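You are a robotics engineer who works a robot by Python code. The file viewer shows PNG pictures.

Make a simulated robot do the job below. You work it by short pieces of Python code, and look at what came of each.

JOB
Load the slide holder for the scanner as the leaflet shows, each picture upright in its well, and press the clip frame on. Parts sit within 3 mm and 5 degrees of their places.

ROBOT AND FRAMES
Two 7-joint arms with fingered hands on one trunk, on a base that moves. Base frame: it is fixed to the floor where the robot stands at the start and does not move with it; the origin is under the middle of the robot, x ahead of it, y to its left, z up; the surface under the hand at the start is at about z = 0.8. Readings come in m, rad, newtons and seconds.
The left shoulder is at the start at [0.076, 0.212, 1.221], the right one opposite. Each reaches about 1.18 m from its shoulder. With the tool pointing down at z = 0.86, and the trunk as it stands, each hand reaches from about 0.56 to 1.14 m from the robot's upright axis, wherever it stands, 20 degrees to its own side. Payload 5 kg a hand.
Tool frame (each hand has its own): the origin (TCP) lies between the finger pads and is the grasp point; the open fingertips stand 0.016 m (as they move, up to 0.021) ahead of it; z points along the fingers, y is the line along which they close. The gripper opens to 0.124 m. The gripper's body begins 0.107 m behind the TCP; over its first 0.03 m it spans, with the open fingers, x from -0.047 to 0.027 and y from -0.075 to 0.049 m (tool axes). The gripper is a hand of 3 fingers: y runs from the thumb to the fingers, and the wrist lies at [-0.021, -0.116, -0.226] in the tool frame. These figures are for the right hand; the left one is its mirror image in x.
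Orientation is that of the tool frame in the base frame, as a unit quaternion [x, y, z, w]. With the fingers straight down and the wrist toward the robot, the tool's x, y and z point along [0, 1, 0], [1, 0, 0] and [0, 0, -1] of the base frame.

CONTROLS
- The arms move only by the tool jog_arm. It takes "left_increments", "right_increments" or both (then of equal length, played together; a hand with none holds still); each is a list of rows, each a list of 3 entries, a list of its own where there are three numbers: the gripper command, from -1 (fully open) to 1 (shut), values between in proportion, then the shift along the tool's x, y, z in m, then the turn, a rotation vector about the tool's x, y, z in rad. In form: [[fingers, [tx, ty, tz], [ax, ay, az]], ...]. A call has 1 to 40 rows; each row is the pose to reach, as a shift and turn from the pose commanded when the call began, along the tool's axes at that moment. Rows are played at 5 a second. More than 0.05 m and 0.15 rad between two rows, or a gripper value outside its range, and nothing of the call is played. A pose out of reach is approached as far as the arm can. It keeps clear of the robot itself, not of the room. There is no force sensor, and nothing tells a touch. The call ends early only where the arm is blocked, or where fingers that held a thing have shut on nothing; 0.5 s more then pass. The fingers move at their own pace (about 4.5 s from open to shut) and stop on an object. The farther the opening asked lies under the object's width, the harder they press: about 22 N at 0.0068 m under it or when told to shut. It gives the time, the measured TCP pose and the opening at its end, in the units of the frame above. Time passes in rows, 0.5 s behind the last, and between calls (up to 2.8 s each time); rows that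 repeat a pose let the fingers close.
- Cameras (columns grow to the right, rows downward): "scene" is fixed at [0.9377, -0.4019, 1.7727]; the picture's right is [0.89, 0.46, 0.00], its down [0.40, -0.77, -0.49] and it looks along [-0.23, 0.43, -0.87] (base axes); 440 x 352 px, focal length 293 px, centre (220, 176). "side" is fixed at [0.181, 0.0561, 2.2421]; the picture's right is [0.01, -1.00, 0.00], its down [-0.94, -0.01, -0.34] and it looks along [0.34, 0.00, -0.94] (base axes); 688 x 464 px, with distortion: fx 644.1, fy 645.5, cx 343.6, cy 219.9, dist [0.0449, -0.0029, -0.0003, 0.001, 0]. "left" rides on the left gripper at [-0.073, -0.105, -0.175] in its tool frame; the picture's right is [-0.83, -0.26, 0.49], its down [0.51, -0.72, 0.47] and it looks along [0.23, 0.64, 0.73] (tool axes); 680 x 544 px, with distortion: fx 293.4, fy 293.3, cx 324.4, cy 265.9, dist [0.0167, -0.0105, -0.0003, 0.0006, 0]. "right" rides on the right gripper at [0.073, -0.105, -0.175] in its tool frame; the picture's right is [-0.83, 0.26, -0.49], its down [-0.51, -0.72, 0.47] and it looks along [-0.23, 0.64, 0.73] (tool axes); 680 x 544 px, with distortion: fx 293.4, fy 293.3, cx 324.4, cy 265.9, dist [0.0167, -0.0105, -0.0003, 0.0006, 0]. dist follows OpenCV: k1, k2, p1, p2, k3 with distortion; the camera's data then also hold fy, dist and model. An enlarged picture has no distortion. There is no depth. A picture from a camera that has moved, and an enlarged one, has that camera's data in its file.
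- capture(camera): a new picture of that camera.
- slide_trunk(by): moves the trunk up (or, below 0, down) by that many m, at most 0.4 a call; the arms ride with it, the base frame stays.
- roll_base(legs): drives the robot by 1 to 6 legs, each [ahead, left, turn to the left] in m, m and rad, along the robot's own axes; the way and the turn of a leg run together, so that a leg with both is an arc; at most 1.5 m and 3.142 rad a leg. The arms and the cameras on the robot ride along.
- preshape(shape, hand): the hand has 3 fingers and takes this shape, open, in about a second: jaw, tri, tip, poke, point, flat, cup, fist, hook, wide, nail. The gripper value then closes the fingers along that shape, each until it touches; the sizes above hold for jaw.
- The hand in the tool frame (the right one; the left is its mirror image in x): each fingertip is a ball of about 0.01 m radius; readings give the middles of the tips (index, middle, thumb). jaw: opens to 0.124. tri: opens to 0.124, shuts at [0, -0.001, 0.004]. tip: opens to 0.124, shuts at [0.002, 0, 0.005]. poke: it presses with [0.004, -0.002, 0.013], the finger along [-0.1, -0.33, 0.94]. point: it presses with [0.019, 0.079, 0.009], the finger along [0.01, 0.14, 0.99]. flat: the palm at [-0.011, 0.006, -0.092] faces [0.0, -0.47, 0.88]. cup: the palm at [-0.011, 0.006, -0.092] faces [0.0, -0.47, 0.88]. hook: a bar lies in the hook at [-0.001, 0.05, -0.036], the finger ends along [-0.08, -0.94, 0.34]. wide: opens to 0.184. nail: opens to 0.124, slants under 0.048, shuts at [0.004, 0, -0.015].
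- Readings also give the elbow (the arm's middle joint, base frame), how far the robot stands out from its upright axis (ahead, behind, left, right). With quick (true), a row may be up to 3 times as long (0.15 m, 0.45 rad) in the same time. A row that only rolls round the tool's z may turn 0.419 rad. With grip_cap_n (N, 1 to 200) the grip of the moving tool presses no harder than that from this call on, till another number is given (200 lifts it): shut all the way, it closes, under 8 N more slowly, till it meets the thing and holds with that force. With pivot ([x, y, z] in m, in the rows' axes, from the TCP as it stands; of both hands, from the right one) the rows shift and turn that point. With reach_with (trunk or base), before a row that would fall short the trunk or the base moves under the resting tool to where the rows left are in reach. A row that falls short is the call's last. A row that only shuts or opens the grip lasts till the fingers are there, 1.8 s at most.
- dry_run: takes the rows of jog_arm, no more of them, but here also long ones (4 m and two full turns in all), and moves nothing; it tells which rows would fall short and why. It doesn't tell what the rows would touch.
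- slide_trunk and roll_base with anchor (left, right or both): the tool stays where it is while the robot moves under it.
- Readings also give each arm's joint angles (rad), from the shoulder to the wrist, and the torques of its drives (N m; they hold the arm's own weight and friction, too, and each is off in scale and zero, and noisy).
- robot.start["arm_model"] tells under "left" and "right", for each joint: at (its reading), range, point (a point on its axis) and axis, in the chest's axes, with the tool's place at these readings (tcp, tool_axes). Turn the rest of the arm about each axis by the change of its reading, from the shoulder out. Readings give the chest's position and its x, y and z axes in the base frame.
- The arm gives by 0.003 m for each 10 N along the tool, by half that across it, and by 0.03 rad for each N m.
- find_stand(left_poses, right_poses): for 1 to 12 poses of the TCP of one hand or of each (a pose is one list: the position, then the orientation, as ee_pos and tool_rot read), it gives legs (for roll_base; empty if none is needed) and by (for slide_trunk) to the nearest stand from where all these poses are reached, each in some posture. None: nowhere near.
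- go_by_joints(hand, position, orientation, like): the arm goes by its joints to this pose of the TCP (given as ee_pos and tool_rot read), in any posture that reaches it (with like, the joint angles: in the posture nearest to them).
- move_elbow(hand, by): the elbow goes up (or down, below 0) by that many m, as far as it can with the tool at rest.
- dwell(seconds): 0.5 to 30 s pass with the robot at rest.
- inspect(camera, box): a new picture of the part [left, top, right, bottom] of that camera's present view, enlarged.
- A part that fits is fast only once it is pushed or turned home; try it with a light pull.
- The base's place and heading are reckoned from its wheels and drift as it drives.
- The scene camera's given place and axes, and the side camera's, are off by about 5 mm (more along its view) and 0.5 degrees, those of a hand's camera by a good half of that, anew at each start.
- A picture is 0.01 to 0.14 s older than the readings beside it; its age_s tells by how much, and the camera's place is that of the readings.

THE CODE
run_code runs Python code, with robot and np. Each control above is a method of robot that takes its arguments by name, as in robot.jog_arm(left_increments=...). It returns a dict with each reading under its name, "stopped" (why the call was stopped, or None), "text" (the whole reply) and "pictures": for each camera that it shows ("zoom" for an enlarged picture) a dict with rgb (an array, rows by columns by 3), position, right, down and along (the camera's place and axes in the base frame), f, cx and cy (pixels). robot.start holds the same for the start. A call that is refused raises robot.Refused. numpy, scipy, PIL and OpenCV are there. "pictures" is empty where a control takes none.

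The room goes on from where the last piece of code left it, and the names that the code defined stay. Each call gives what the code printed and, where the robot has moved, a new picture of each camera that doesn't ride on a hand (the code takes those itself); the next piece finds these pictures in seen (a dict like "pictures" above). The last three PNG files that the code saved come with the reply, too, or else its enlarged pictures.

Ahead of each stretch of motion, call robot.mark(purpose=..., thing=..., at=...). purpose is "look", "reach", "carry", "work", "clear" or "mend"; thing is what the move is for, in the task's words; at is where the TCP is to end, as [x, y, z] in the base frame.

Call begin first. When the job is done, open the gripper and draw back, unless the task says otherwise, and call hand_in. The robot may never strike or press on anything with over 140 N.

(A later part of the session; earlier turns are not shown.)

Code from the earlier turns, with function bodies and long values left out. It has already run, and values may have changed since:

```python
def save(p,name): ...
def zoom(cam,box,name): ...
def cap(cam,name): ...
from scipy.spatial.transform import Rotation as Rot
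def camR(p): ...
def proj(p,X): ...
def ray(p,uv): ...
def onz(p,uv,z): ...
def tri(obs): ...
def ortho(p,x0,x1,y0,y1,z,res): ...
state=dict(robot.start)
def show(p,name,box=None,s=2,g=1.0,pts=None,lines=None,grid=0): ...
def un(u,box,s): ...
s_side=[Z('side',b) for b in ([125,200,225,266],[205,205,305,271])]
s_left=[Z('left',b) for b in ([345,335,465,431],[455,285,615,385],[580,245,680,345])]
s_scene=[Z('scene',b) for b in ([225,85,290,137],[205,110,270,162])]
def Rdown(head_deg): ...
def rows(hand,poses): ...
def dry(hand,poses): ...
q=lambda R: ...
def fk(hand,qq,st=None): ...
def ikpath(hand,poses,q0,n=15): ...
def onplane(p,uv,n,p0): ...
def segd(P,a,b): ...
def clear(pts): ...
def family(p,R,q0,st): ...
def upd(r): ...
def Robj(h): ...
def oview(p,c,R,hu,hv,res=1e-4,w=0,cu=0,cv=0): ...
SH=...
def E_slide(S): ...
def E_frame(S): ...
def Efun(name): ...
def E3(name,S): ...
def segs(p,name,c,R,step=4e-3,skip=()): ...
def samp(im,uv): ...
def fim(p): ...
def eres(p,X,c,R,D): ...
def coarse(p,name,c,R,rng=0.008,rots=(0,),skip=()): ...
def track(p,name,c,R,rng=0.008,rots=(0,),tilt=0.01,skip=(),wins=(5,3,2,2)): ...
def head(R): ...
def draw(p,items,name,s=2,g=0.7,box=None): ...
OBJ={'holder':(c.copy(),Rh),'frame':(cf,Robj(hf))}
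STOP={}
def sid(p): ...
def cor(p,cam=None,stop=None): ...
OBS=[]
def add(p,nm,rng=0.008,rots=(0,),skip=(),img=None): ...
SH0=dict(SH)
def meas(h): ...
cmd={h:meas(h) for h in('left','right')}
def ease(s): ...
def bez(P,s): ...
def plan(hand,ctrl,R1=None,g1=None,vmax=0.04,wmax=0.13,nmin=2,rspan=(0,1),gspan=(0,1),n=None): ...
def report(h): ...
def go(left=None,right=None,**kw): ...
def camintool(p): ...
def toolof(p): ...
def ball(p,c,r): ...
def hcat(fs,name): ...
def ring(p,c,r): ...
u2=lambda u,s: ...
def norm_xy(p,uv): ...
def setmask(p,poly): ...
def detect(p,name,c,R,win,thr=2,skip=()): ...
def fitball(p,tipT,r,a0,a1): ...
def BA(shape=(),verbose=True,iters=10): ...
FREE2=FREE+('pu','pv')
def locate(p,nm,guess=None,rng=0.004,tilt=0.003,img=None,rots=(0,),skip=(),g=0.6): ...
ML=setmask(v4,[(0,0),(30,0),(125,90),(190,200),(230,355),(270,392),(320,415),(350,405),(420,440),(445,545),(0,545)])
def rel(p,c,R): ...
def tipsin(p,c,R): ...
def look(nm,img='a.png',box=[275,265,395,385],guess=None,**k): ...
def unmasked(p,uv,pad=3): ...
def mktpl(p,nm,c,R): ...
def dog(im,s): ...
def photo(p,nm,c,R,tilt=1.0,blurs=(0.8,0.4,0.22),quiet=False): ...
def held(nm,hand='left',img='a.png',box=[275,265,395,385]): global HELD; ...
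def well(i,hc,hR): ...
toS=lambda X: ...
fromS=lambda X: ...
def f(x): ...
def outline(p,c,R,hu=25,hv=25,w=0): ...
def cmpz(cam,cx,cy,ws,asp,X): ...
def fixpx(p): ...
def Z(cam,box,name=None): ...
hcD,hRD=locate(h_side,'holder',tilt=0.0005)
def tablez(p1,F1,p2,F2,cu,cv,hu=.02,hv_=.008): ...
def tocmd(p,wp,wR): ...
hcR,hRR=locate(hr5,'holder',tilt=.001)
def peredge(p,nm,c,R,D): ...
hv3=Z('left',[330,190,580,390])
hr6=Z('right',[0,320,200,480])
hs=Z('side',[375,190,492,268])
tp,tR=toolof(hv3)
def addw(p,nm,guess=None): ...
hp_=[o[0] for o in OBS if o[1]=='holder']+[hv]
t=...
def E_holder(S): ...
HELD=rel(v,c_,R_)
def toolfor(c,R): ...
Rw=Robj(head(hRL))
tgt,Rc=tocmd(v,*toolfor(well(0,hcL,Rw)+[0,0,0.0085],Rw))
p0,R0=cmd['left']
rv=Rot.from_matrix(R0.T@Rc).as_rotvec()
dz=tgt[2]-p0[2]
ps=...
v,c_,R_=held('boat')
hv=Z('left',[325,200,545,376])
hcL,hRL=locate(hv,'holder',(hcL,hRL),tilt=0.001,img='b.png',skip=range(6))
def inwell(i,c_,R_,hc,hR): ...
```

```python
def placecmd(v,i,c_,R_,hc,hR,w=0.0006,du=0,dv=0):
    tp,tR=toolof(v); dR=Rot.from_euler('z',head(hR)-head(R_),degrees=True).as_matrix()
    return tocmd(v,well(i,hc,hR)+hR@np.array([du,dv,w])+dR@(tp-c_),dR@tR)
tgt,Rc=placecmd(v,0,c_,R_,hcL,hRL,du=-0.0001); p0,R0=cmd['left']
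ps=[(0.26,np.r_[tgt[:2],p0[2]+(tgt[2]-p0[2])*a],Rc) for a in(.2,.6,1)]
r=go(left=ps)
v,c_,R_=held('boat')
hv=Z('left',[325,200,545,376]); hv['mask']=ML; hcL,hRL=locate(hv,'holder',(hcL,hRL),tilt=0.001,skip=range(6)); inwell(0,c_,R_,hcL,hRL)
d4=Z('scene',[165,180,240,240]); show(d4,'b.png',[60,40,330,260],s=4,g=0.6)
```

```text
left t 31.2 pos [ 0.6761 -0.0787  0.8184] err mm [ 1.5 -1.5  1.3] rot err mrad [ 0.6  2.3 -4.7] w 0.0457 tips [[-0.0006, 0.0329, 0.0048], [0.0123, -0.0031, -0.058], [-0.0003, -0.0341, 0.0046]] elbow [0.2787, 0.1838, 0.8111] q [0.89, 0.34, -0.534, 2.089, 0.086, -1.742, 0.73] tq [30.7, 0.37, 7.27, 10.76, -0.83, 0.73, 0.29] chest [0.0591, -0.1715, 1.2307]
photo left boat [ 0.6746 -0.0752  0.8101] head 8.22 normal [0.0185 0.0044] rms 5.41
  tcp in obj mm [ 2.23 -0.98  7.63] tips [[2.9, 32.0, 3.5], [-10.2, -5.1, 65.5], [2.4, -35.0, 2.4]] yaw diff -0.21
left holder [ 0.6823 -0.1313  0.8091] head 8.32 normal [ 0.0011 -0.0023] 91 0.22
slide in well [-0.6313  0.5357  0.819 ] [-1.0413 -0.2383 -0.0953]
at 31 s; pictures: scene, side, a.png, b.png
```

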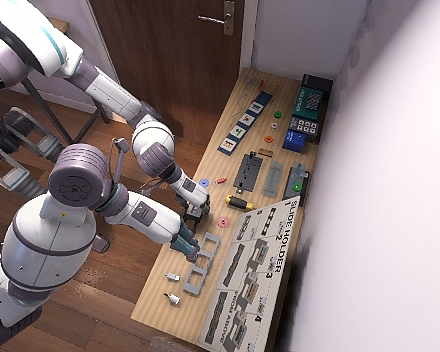

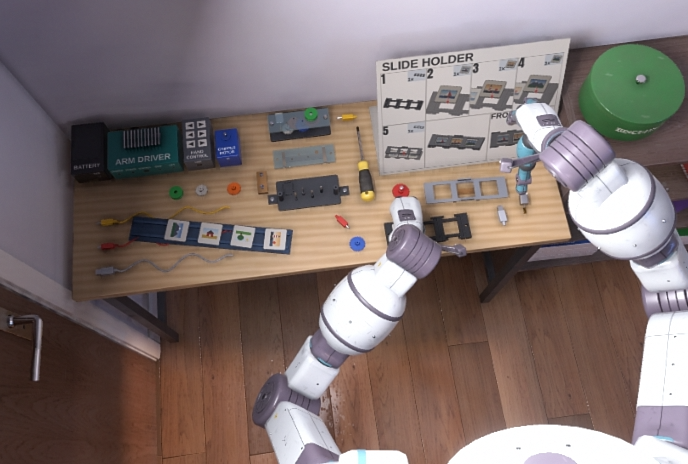

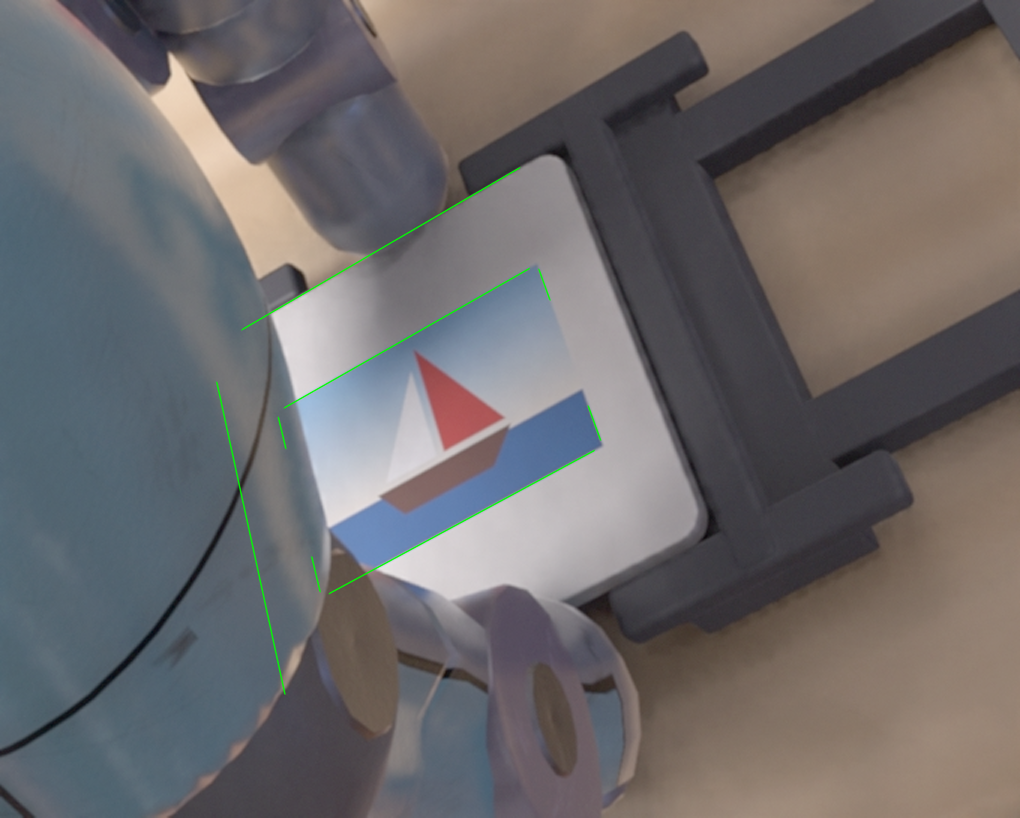

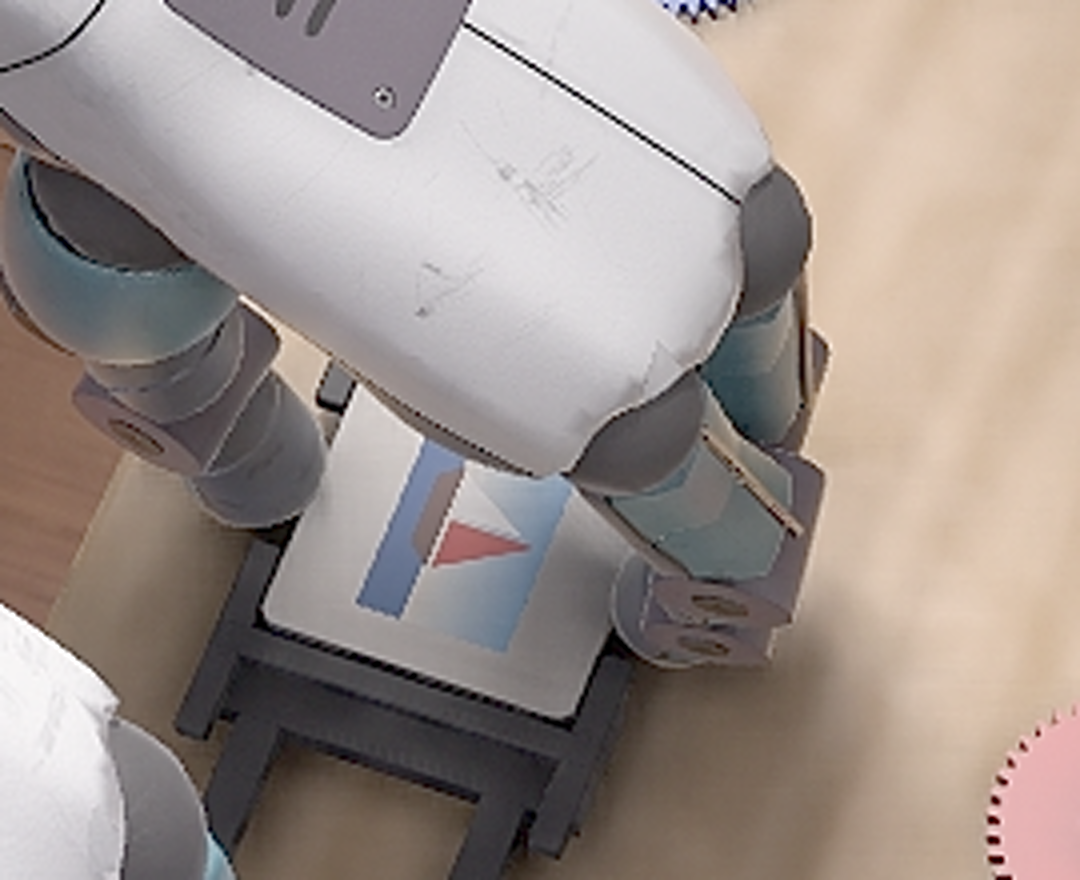

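```python
p0,R0=cmd['left']
robot.mark(purpose='clear',thing='sailboat slide',at=list(map(float,p0+[0,0,0.025])))
r=go(left=[(0.05,p0,R0),(0.05,p0+[0,0,0.004],R0),(0.05,p0+[0,0,0.014],R0),(0.05,p0+[0,0,0.025],R0)])
v=Z('left',[285,275,405,395]); v['mask']=ML; c_,R_=photo(v,'boat',*locate(v,'boat',(c_,R_)))
hv=Z('left',[325,210,545,386]); hv['mask']=ML; hcL,hRL=locate(hv,'holder',(hcL,hRL),tilt=0.001,skip=range(6)); inwell(0,c_,R_,hcL,hRL); show(v,'a.png',s=1.5,g=.6)
if abs((c_-hcL)@hRL[:,2])<0.0012:
    lc,lR=OBJ['lh']; tgt=lc+[0,0,0.022]; p0=cmd['left'][0]
    ps=plan('left',[p0+[0,0.03,0.04],tgt+[0,0,0.06],tgt],Rdown(head(lR)))
    print(len(ps)); d=dry('left',ps)
    if 'every row is in reach' in d['text']:
        robot.mark(purpose='reach',thing='lighthouse slide',at=list(map(float,lc+[0,0,0.006])))
        r=go(left=ps)
        v,c_,R_,cur=look('lh',img='b.png',box=[280,270,400,390])
        tr=Z('scene',[228,80,302,139]); tr2=Z('side',[115,195,232,273]); show(tr2,'c.png',s=2,g=.6)
```

```text
left t 33.4 pos [ 0.674  -0.0784  0.8417] err mm [-0.6 -1.2 -0.4] rot err mrad [ 0.7  2.3 -6.2] w 0.0567 tips [[0.0003, 0.0392, 0.0057], [0.0132, -0.0042, -0.0575], [0.0003, -0.0397, 0.0044]] elbow [0.2919, 0.1814, 0.8119] q [0.92, 0.33, -0.522, 2.11, 0.099, -1.792, 0.717] tq [30.91, 0.17, 8.23, 10.34, -0.89, 0.63, 0.1] chest [0.0592, -0.1716, 1.2307]
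left boat [ 0.6743 -0.0769  0.81  ] head 8.17 normal [0.0177 0.005 ] 27 0.32
photo left boat [ 0.6751 -0.0763  0.8083] head 8.20 normal [0.0004 0.0028] rms 3.51
left holder [ 0.6826 -0.1324  0.8079] head 8.35 normal [ 0.0007 -0.002 ] 97 0.20
slide in well [-0.6228  0.7225  0.367 ] [-0.0218 -0.2736 -0.1525]
21
every row is in reach
left fingertips at the last pose, as now bent (base frame): [[0.653, 0.186, 0.831], [0.668, 0.229, 0.894], [0.657, 0.265, 0.833]]
left t 38.0 pos [0.6562 0.2248 0.8375] err mm [ 1.9 -1.2  0.6] rot err mrad [-4.   0.1 -0.1] w 0.0567 tips [[0.0003, 0.0392, 0.0057], [0.0132, -0.0042, -0.0575], [0.0003, -0.0397, 0.0044]] elbow [0.2541, 0.3943, 0.9525] q [0.977, 0.848, -0.246, 1.595, 1.569, -1.726, -1.272] tq [32.39, 20.53, 12.54, 6.64, 0.99, -0.23, 0.28] chest [0.0591, -0.1715, 1.2312]
Traceback (most recent call last):
  File "code49", line 13, in <module>
    v,c_,R_,cur=look('lh',img='b.png',box=[280,270,400,390])
                ~~~~^^^^^^^^^^^^^^^^^^^^^^^^^^^^^^^^^^^^^^^^
  File "code27", line 7, in look
    v=Z('left',box); v['mask']=ML; c,R=locate(v,nm,guess,img=img,**k); cur=tipsin(v,c,R); return v,c,R,cur
                                       ~~~~~~^^^^^^^^^^^^^^^^^^^^^^^^
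  File "code24", line 78, in locate
    fim(p); pc=cor(p); cc,RR,D,e=track(pc,nm,*(guess or OBJ[nm]),rng=rng,tilt=tilt,rots=rots,skip=skip)
                       ^^^^^^^^^
TypeError: cannot unpack non-iterable NoneType object
at 38 s; pictures: scene, side, a.png
```

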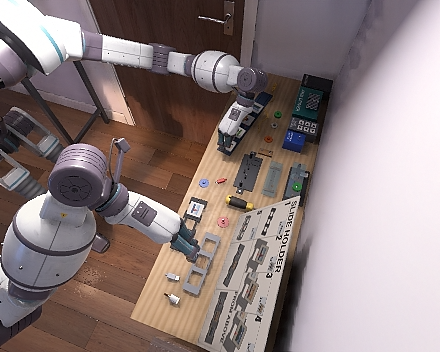

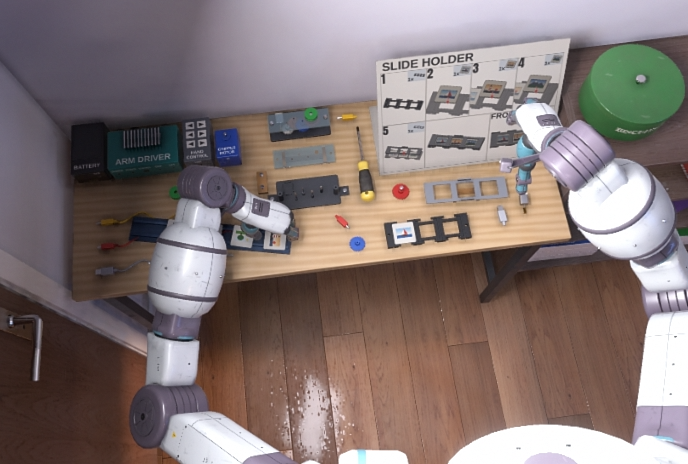

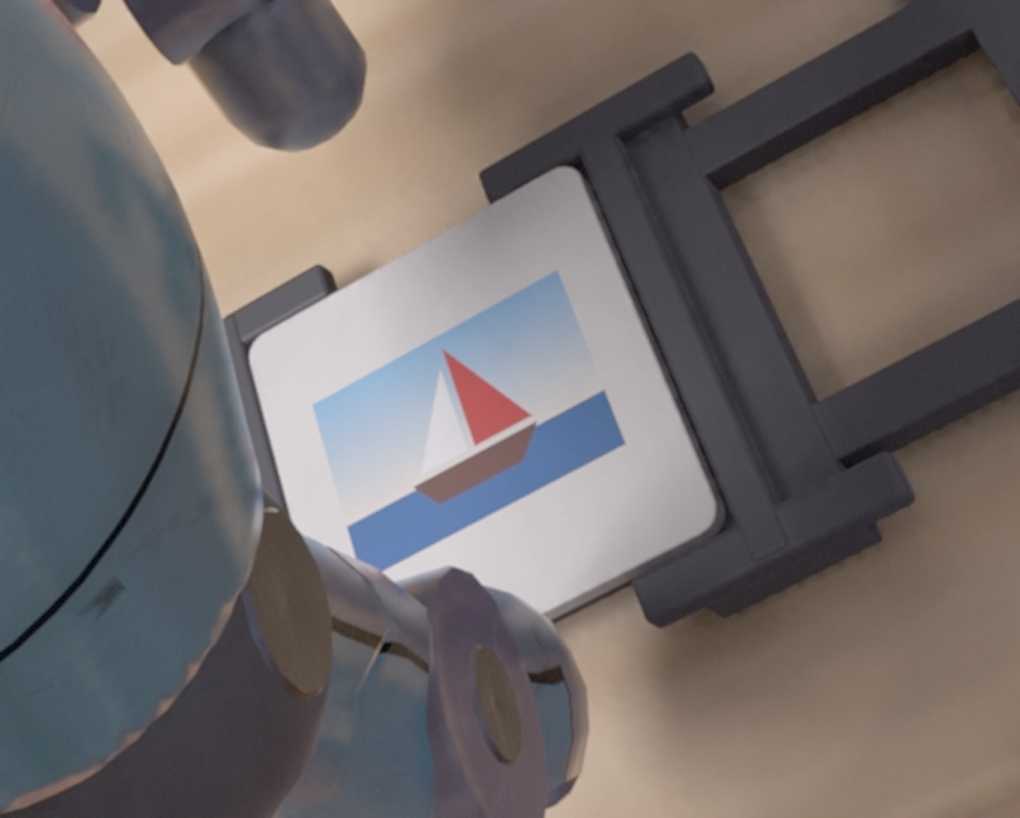

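```python
v=Z('left',[280,270,400,390]); v['mask']=ML; draw(cor(v),[('lh',*OBJ['lh'],None)],'a.png',s=1.5,g=.6)
tr2=Z('side',[115,195,232,273]); tr3=Z('side',[205,195,322,273]); show(tr3,'b.png',s=2,g=.6); cap('left','c.png')
```

```text
at 38 s; pictures: a.png, b.png, c.png
```

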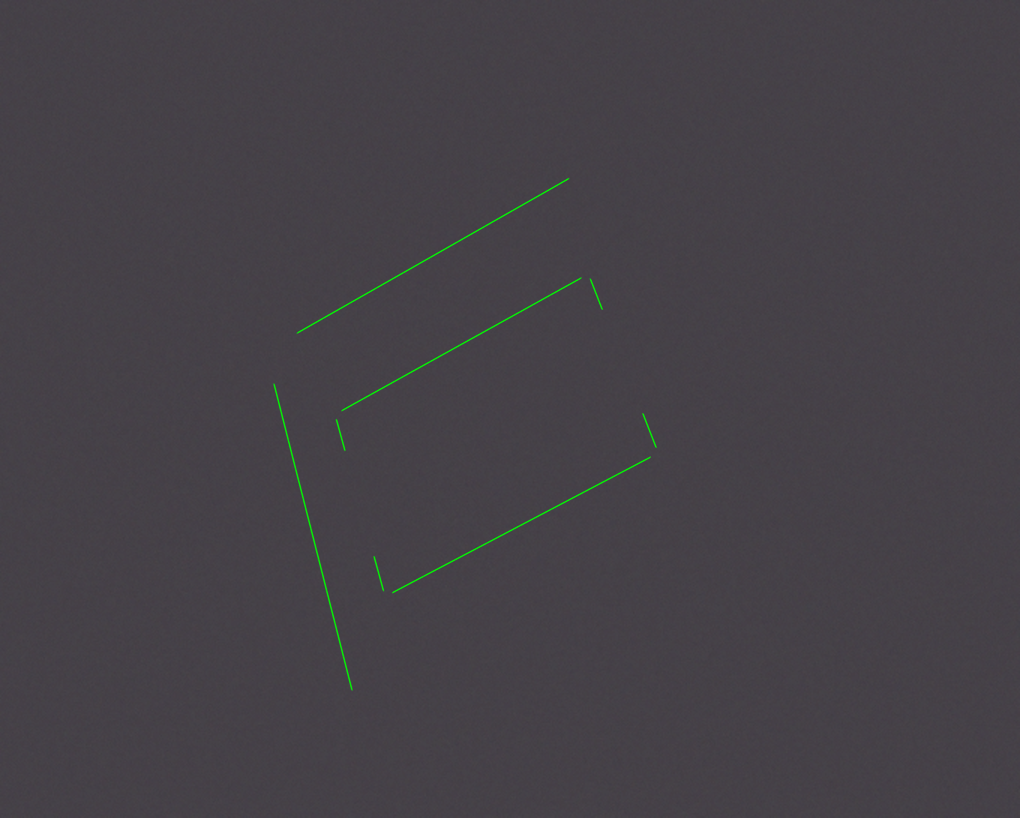

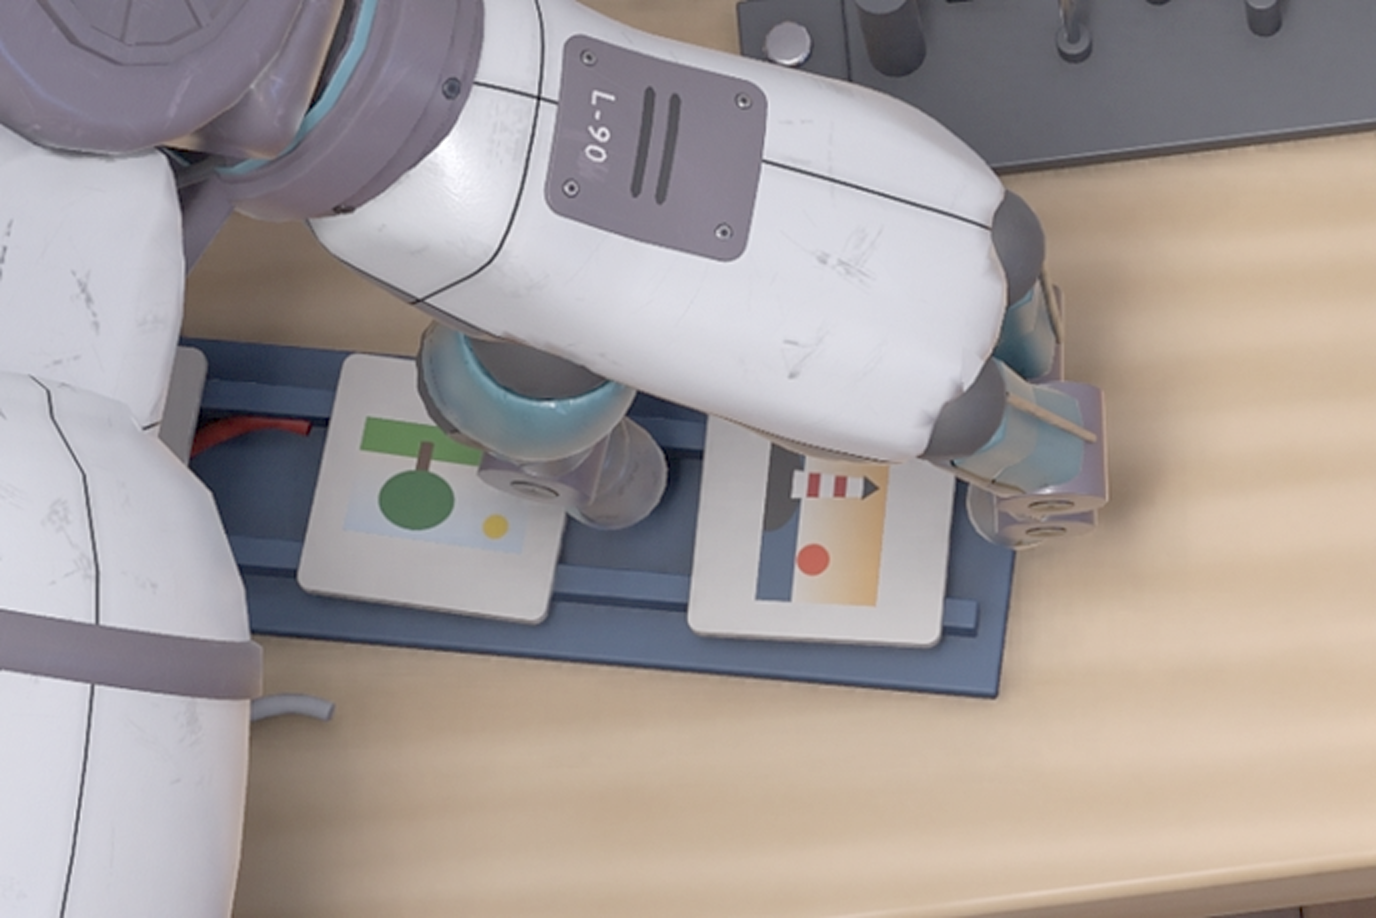

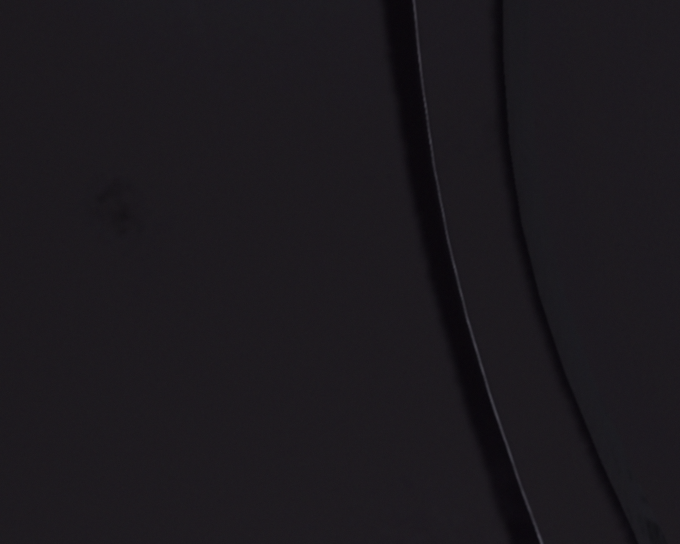

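```python
def est(hand='left'):
    p=Z(hand,[300,260,420,356]); a,Ra=toolof(p); b,Rb=meas(hand); c,Rc,_=fk(hand,state[hand+'_joint angles'])
    print('cam',1000*(a-cmd[hand][0]),'ee',1000*(b-cmd[hand][0]),'fk',1000*(c-cmd[hand][0]))
    return (a+b)/2,Rot.from_matrix([Ra,Rb]).mean().as_matrix()
tp,tR=est(); TT=np.array([[-0.0003,0.0388,0.0052],[-0.0003,-0.0401,0.0033]]); T=TT@tR.T+tp
lc,lR=OBJ['lh']; print('tips in slide',1000*(T-lc)@lR)
tr3=Z('side',[235,212,315,265]); show(tr3,'a.png',s=2,g=.6,lines=[ball(cor(tr3),T[0],.009),ball(cor(tr3),T[1],.011),outline(cor(tr3),lc,lR,18,12)])
tr=Z('scene',[205,120,255,160]); show(tr,'b.png',s=2.5,g=.6,lines=[ball(cor(tr),T[0],.009),ball(cor(tr),T[1],.011),outline(cor(tr),lc,lR,18,12)])
pc=cor(s_left[2],None,STOP[sid(s_left[2])]); ps_=cor(s_scene[1]); pd=cor(s_side[1]); bx=[380,130,688,380]
print('rail top',tri([(pc,u2((1126,296),2)),(ps_,u2((447,851),3)),(pd,un((803,327),bx,4))]))
print('rail bottom',tri([(pc,u2((1107,326),2)),(ps_,u2((447,868),3)),(pd,un((803,346),bx,4))]))
```

```text
cam [ 1.1667 -0.7221  0.216 ] ee [ 1.8991 -1.1521  0.6233] fk [ 1.3232 -1.0068  0.2499]
tips in slide [[ -1.2671  39.6912  17.3893]
 [ -1.284  -39.2163  18.944 ]]
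rail top (array([0.6648, 0.1931, 0.8113]), [np.float64(0.00013385980793234666), np.float64(0.00035126540796511733), np.float64(0.00046015785160907736)])
rail bottom (array([0.6648, 0.1933, 0.8055]), [np.float64(0.00024251339331687316), np.float64(0.0003039013169359925), np.float64(0.00010578991730388116)])
at 38 s; pictures: a.png, b.png
```

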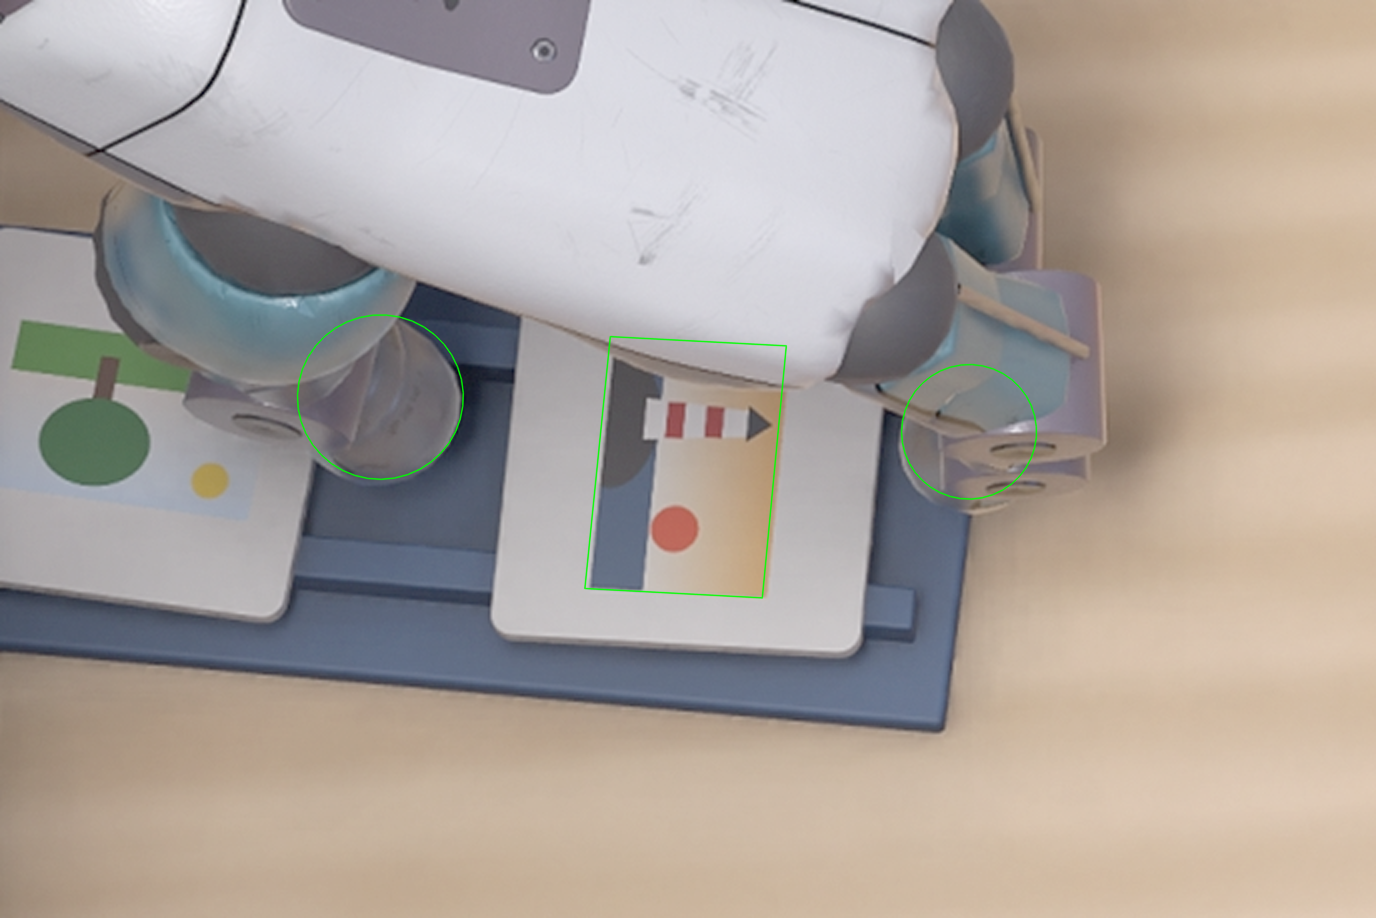

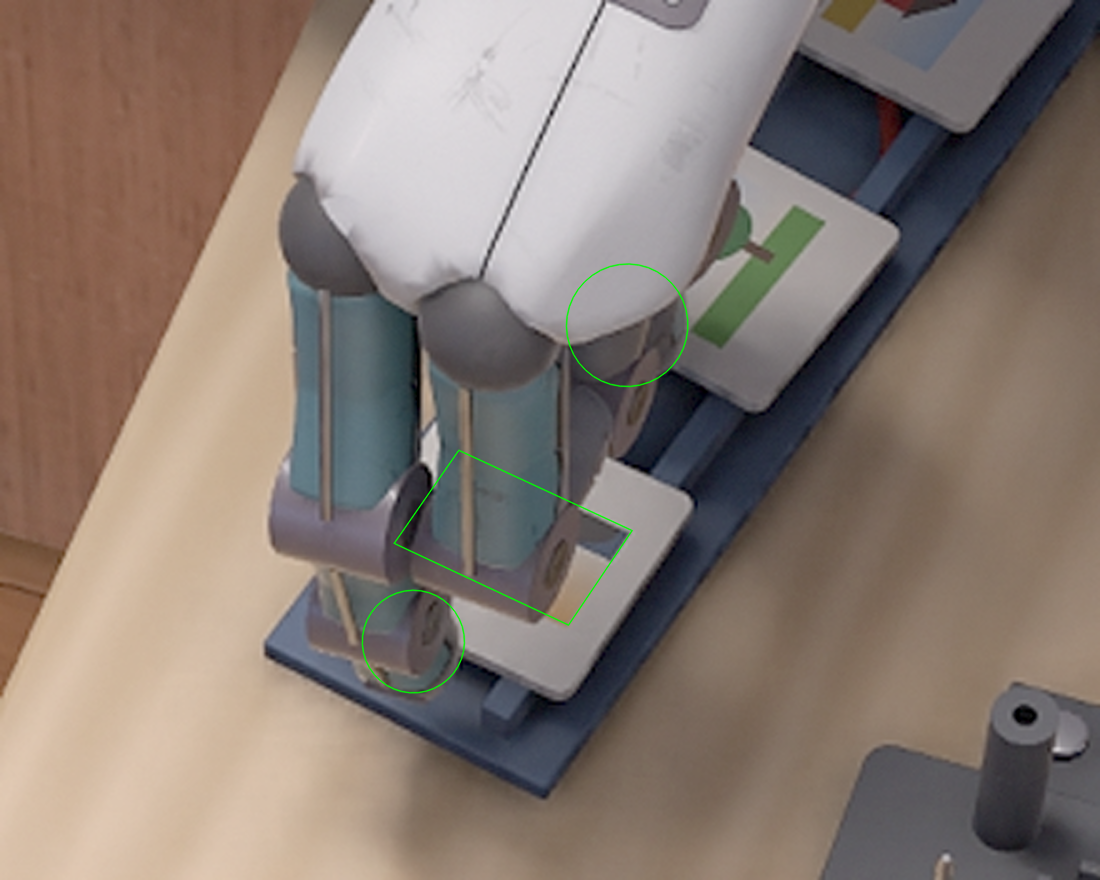

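```python
p0,R0=cmd['left']; tgt=p0+lR@np.array([0.0005,0.0001,0]); tgt[2]=0.8201
r=go(left=plan('left',[tgt+[0,0,0.008],tgt],None,0.12,n=5,gspan=(0,0.4)))
def sideview(nm,box,TT,name='a.png'):
    tp,tR=est(); T=TT@tR.T+tp; lc,lR=OBJ[nm]; print('tips in slide',1000*(T-lc)@lR)
    p=Z('side',box); uv=proj(cor(p),tp)[0].astype(int); b=[max(uv[0]-190,0),max(uv[1]-110,0),min(uv[0]+190,688),min(uv[1]+130,459)]
    show(p,name,b,s=3.5,g=.6,lines=[ball(cor(p),T[0],.009),ball(cor(p),T[1],.011),outline(cor(p),lc,lR,18,12)]); return p
tr3=sideview('lh',[215,200,332,278],np.array([[-0.0003,0.0365,0.0052],[-0.0003,-0.0376,0.0033]]))
```

```text
left t 39.3 pos [0.6558 0.2249 0.8198] err mm [ 2.  -1.  -0.3] rot err mrad [-2.   0.   1.9] w 0.0563 tips [[-0.0005, 0.0369, 0.0053], [0.0121, -0.0035, -0.0564], [-0.0004, -0.0384, 0.0043]] elbow [0.2538, 0.3913, 0.9455] q [0.963, 0.841, -0.253, 1.583, 1.555, -1.71, -1.292] tq [29.4, 19.99, 12.54, 6.61, 0.72, -0.19, 0.21] chest [0.0588, -0.1718, 1.2312]
cam [-0.1443 -0.0931 -0.1703] ee [ 2.003  -0.9741 -0.3   ] fk [ 1.7558 -1.7456  0.8875]
tips in slide [[ -0.2029  37.1051  -0.1239]
 [ -0.0956 -36.9991   1.5979]]
at 39 s; pictures: scene, side, a.png
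```

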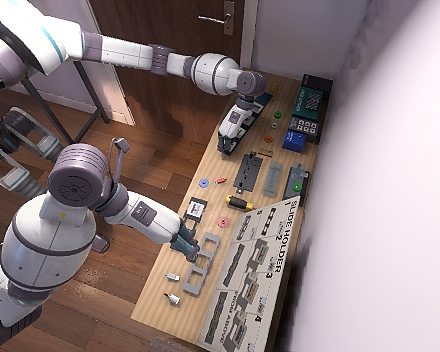

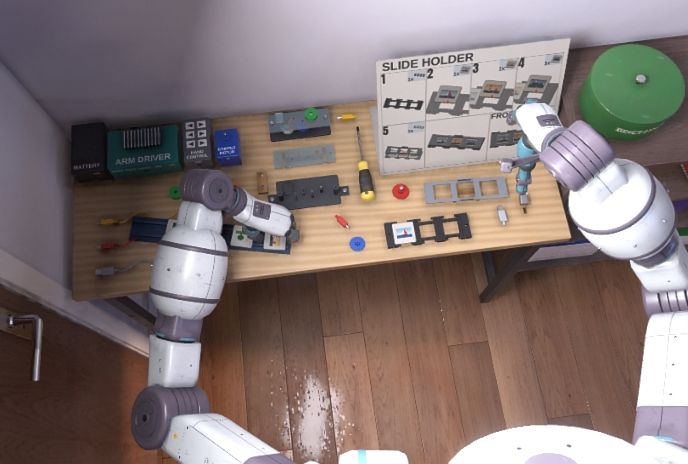

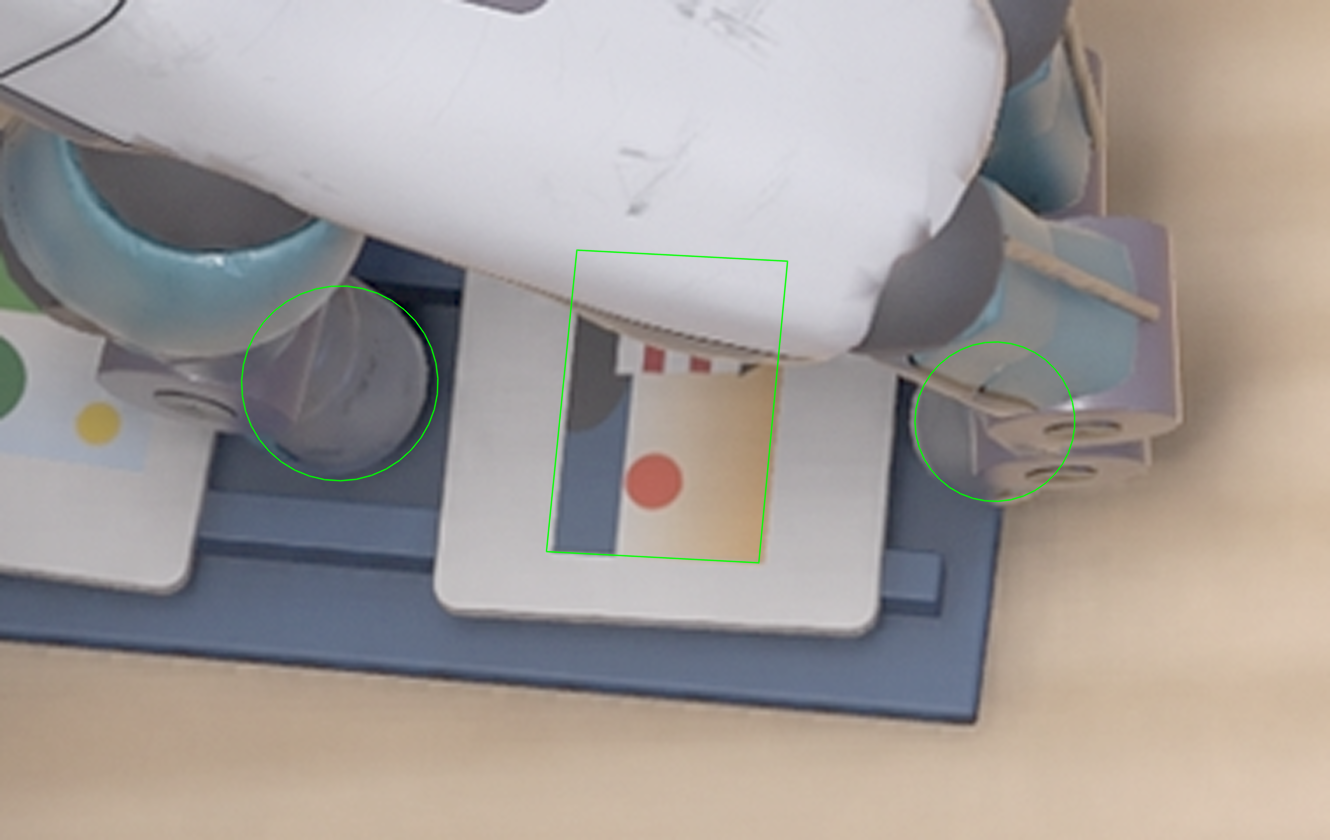

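```python
p0,R0=cmd['left']
r=go(left=[(0.26,p0,R0)],grip_cap_n=2.5)
robot.mark(purpose='carry',thing='lighthouse slide',at=[0.683,-0.131,0.817])
r=go(left=[(0.26,p0+[0,0,h],R0) for h in(.003,.009,.016)])
tr3=sideview('lh',[215,200,332,278],np.array([[-0.0003,0.033,0.0052],[-0.0003,-0.0342,0.0033]]))
tr=Z('scene',[200,110,274,169]); show(tr,'b.png',[40,80,300,320],s=3.5,g=.6)
```

```text
left t 40.4 pos [0.6557 0.225  0.8199] err mm [ 1.9 -0.9 -0.2] rot err mrad [ 2.  -0.  -0.1] w 0.0507 tips [[-0.0004, 0.034, 0.005], [0.013, -0.003, -0.0625], [0.0, -0.0365, 0.0041]] elbow [0.2538, 0.3913, 0.9455] q [0.963, 0.841, -0.253, 1.585, 1.553, -1.71, -1.29] tq [29.03, 18.84, 13.2, 6.51, 0.78, -0.14, 0.25] chest [0.0588, -0.1716, 1.2312]
left t 41.5 pos [0.6555 0.2249 0.8364] err mm [ 1.7 -1.   0.3] rot err mrad [ 0.   0.  -0.1] w 0.0467 tips [[-0.0007, 0.0328, 0.0058], [0.0122, -0.0039, -0.0578], [0.0, -0.0346, 0.004]] elbow [0.2565, 0.3935, 0.9525] q [0.976, 0.848, -0.246, 1.597, 1.566, -1.724, -1.271] tq [30.98, 20.68, 13.17, 7.29, 1.04, -0.02, 0.23] chest [0.0592, -0.1716, 1.2312]
cam [ 0.1941 -0.3444 -0.4539] ee [ 1.703  -0.9741  0.3   ] fk [ 2.0787 -1.1847  0.5993]
tips in slide [[ -0.1661  33.7155  15.9373]
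 [ -0.1935 -33.484   17.8552]]
at 41 s; pictures: scene, side, a.png, b.png
```

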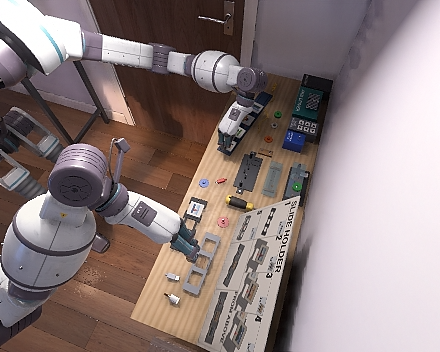

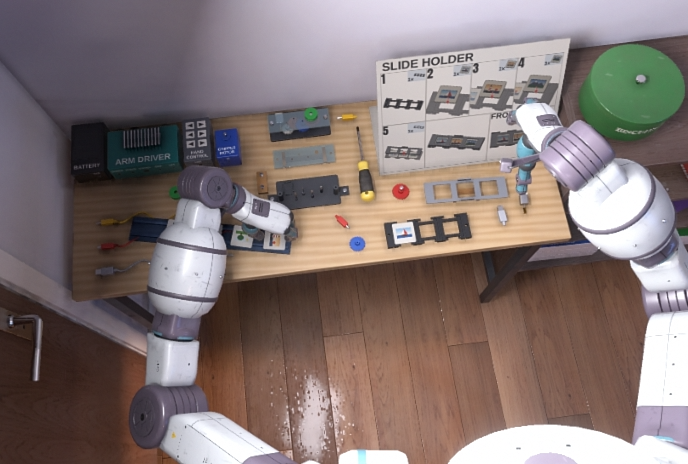

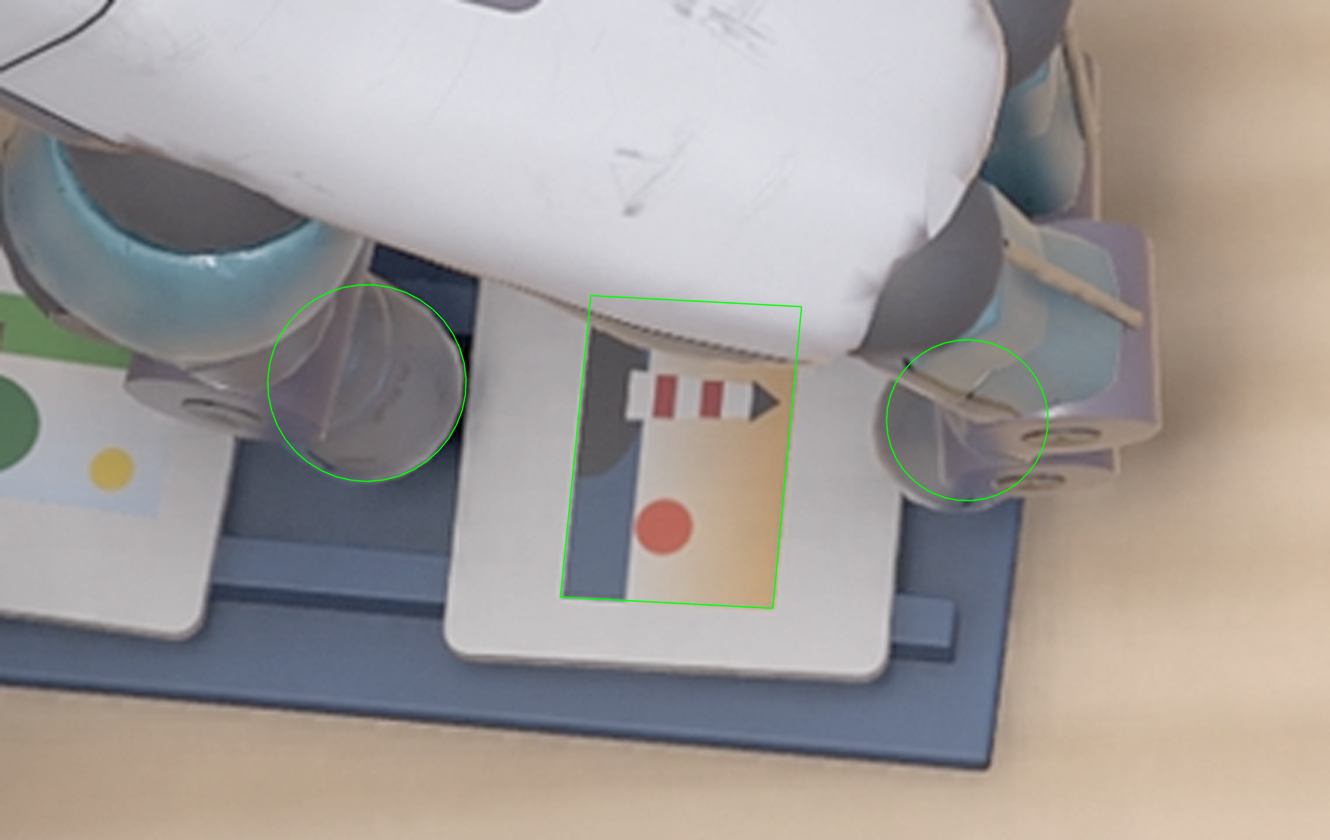

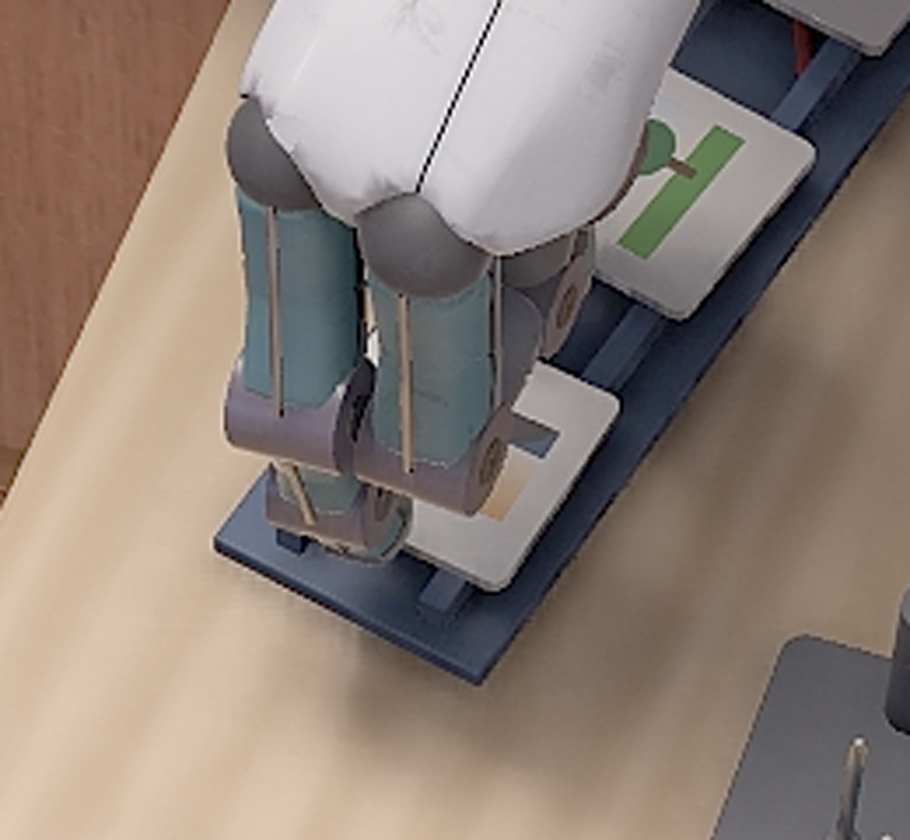

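```python
p0,R0=cmd['left']; tgt=p0+lR@np.array([0.0,0.0012,0]); tgt[2]=0.8210
robot.mark(purpose='mend',thing='lighthouse slide',at=list(map(float,tgt)))
ps=[(0.10,np.r_[tgt[:2],p0[2]-0.001],R0)]+[(0.10,tgt+[0,0,h],R0) for h in(.012,.007,.002,0)]
r=go(left=ps)
tr3=sideview('lh',[215,200,332,278],np.array([[-0.0003,0.037,0.0052],[-0.0003,-0.0385,0.0033]]),'b.png')
r=go(left=[(0.26,tgt,R0)]*3)
tr4=sideview('lh',[215,200,332,278],np.array([[-0.0003,0.033,0.0052],[-0.0003,-0.0342,0.0033]]))
```

```text
left t 42.7 pos [0.654  0.2224 0.8205] err mm [ 0.3 -2.3 -0.5] rot err mrad [-2.   0.  -0.1] w 0.0539 tips [[0.0002, 0.0381, 0.0047], [0.0121, -0.0046, -0.0564], [0.0001, -0.038, 0.0038]] elbow [0.252, 0.3898, 0.9459] q [0.962, 0.841, -0.253, 1.588, 1.555, -1.709, -1.288] tq [31.73, 20.32, 13.05, 7.65, 0.76, -0.11, 0.23] chest [0.0591, -0.1715, 1.2312]
cam [-0.761  -0.9741 -0.0937] ee [ 0.2557 -2.2753 -0.5   ] fk [ 1.3795 -1.9389  0.4818]
tips in slide [[  0.9877  39.9432   0.6917]
 [  0.9715 -35.56     2.4584]]
left t 44.2 pos [0.6544 0.2237 0.8226] err mm [ 0.7 -1.   1.6] rot err mrad [ 0.   0.  -0.1] w 0.0438 tips [[0.0001, 0.0334, 0.0049], [0.0126, -0.0039, -0.0604], [-0.0001, -0.0331, 0.0039]] elbow [0.252, 0.3898, 0.9459] q [0.962, 0.841, -0.253, 1.588, 1.553, -1.709, -1.286] tq [30.29, 19.59, 12.62, 7.72, 0.73, -0.07, 0.33] chest [0.0589, -0.1716, 1.2312]
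cam [-0.1018  0.1116 -0.0081] ee [ 0.6557 -0.9753  1.6   ] fk [ 1.3953 -1.5713  0.4492]
tips in slide [[  0.5111  34.7147   1.691 ]
 [  0.4991 -32.4836   3.6487]]
at 44 s; pictures: scene, side, b.png, a.png
```

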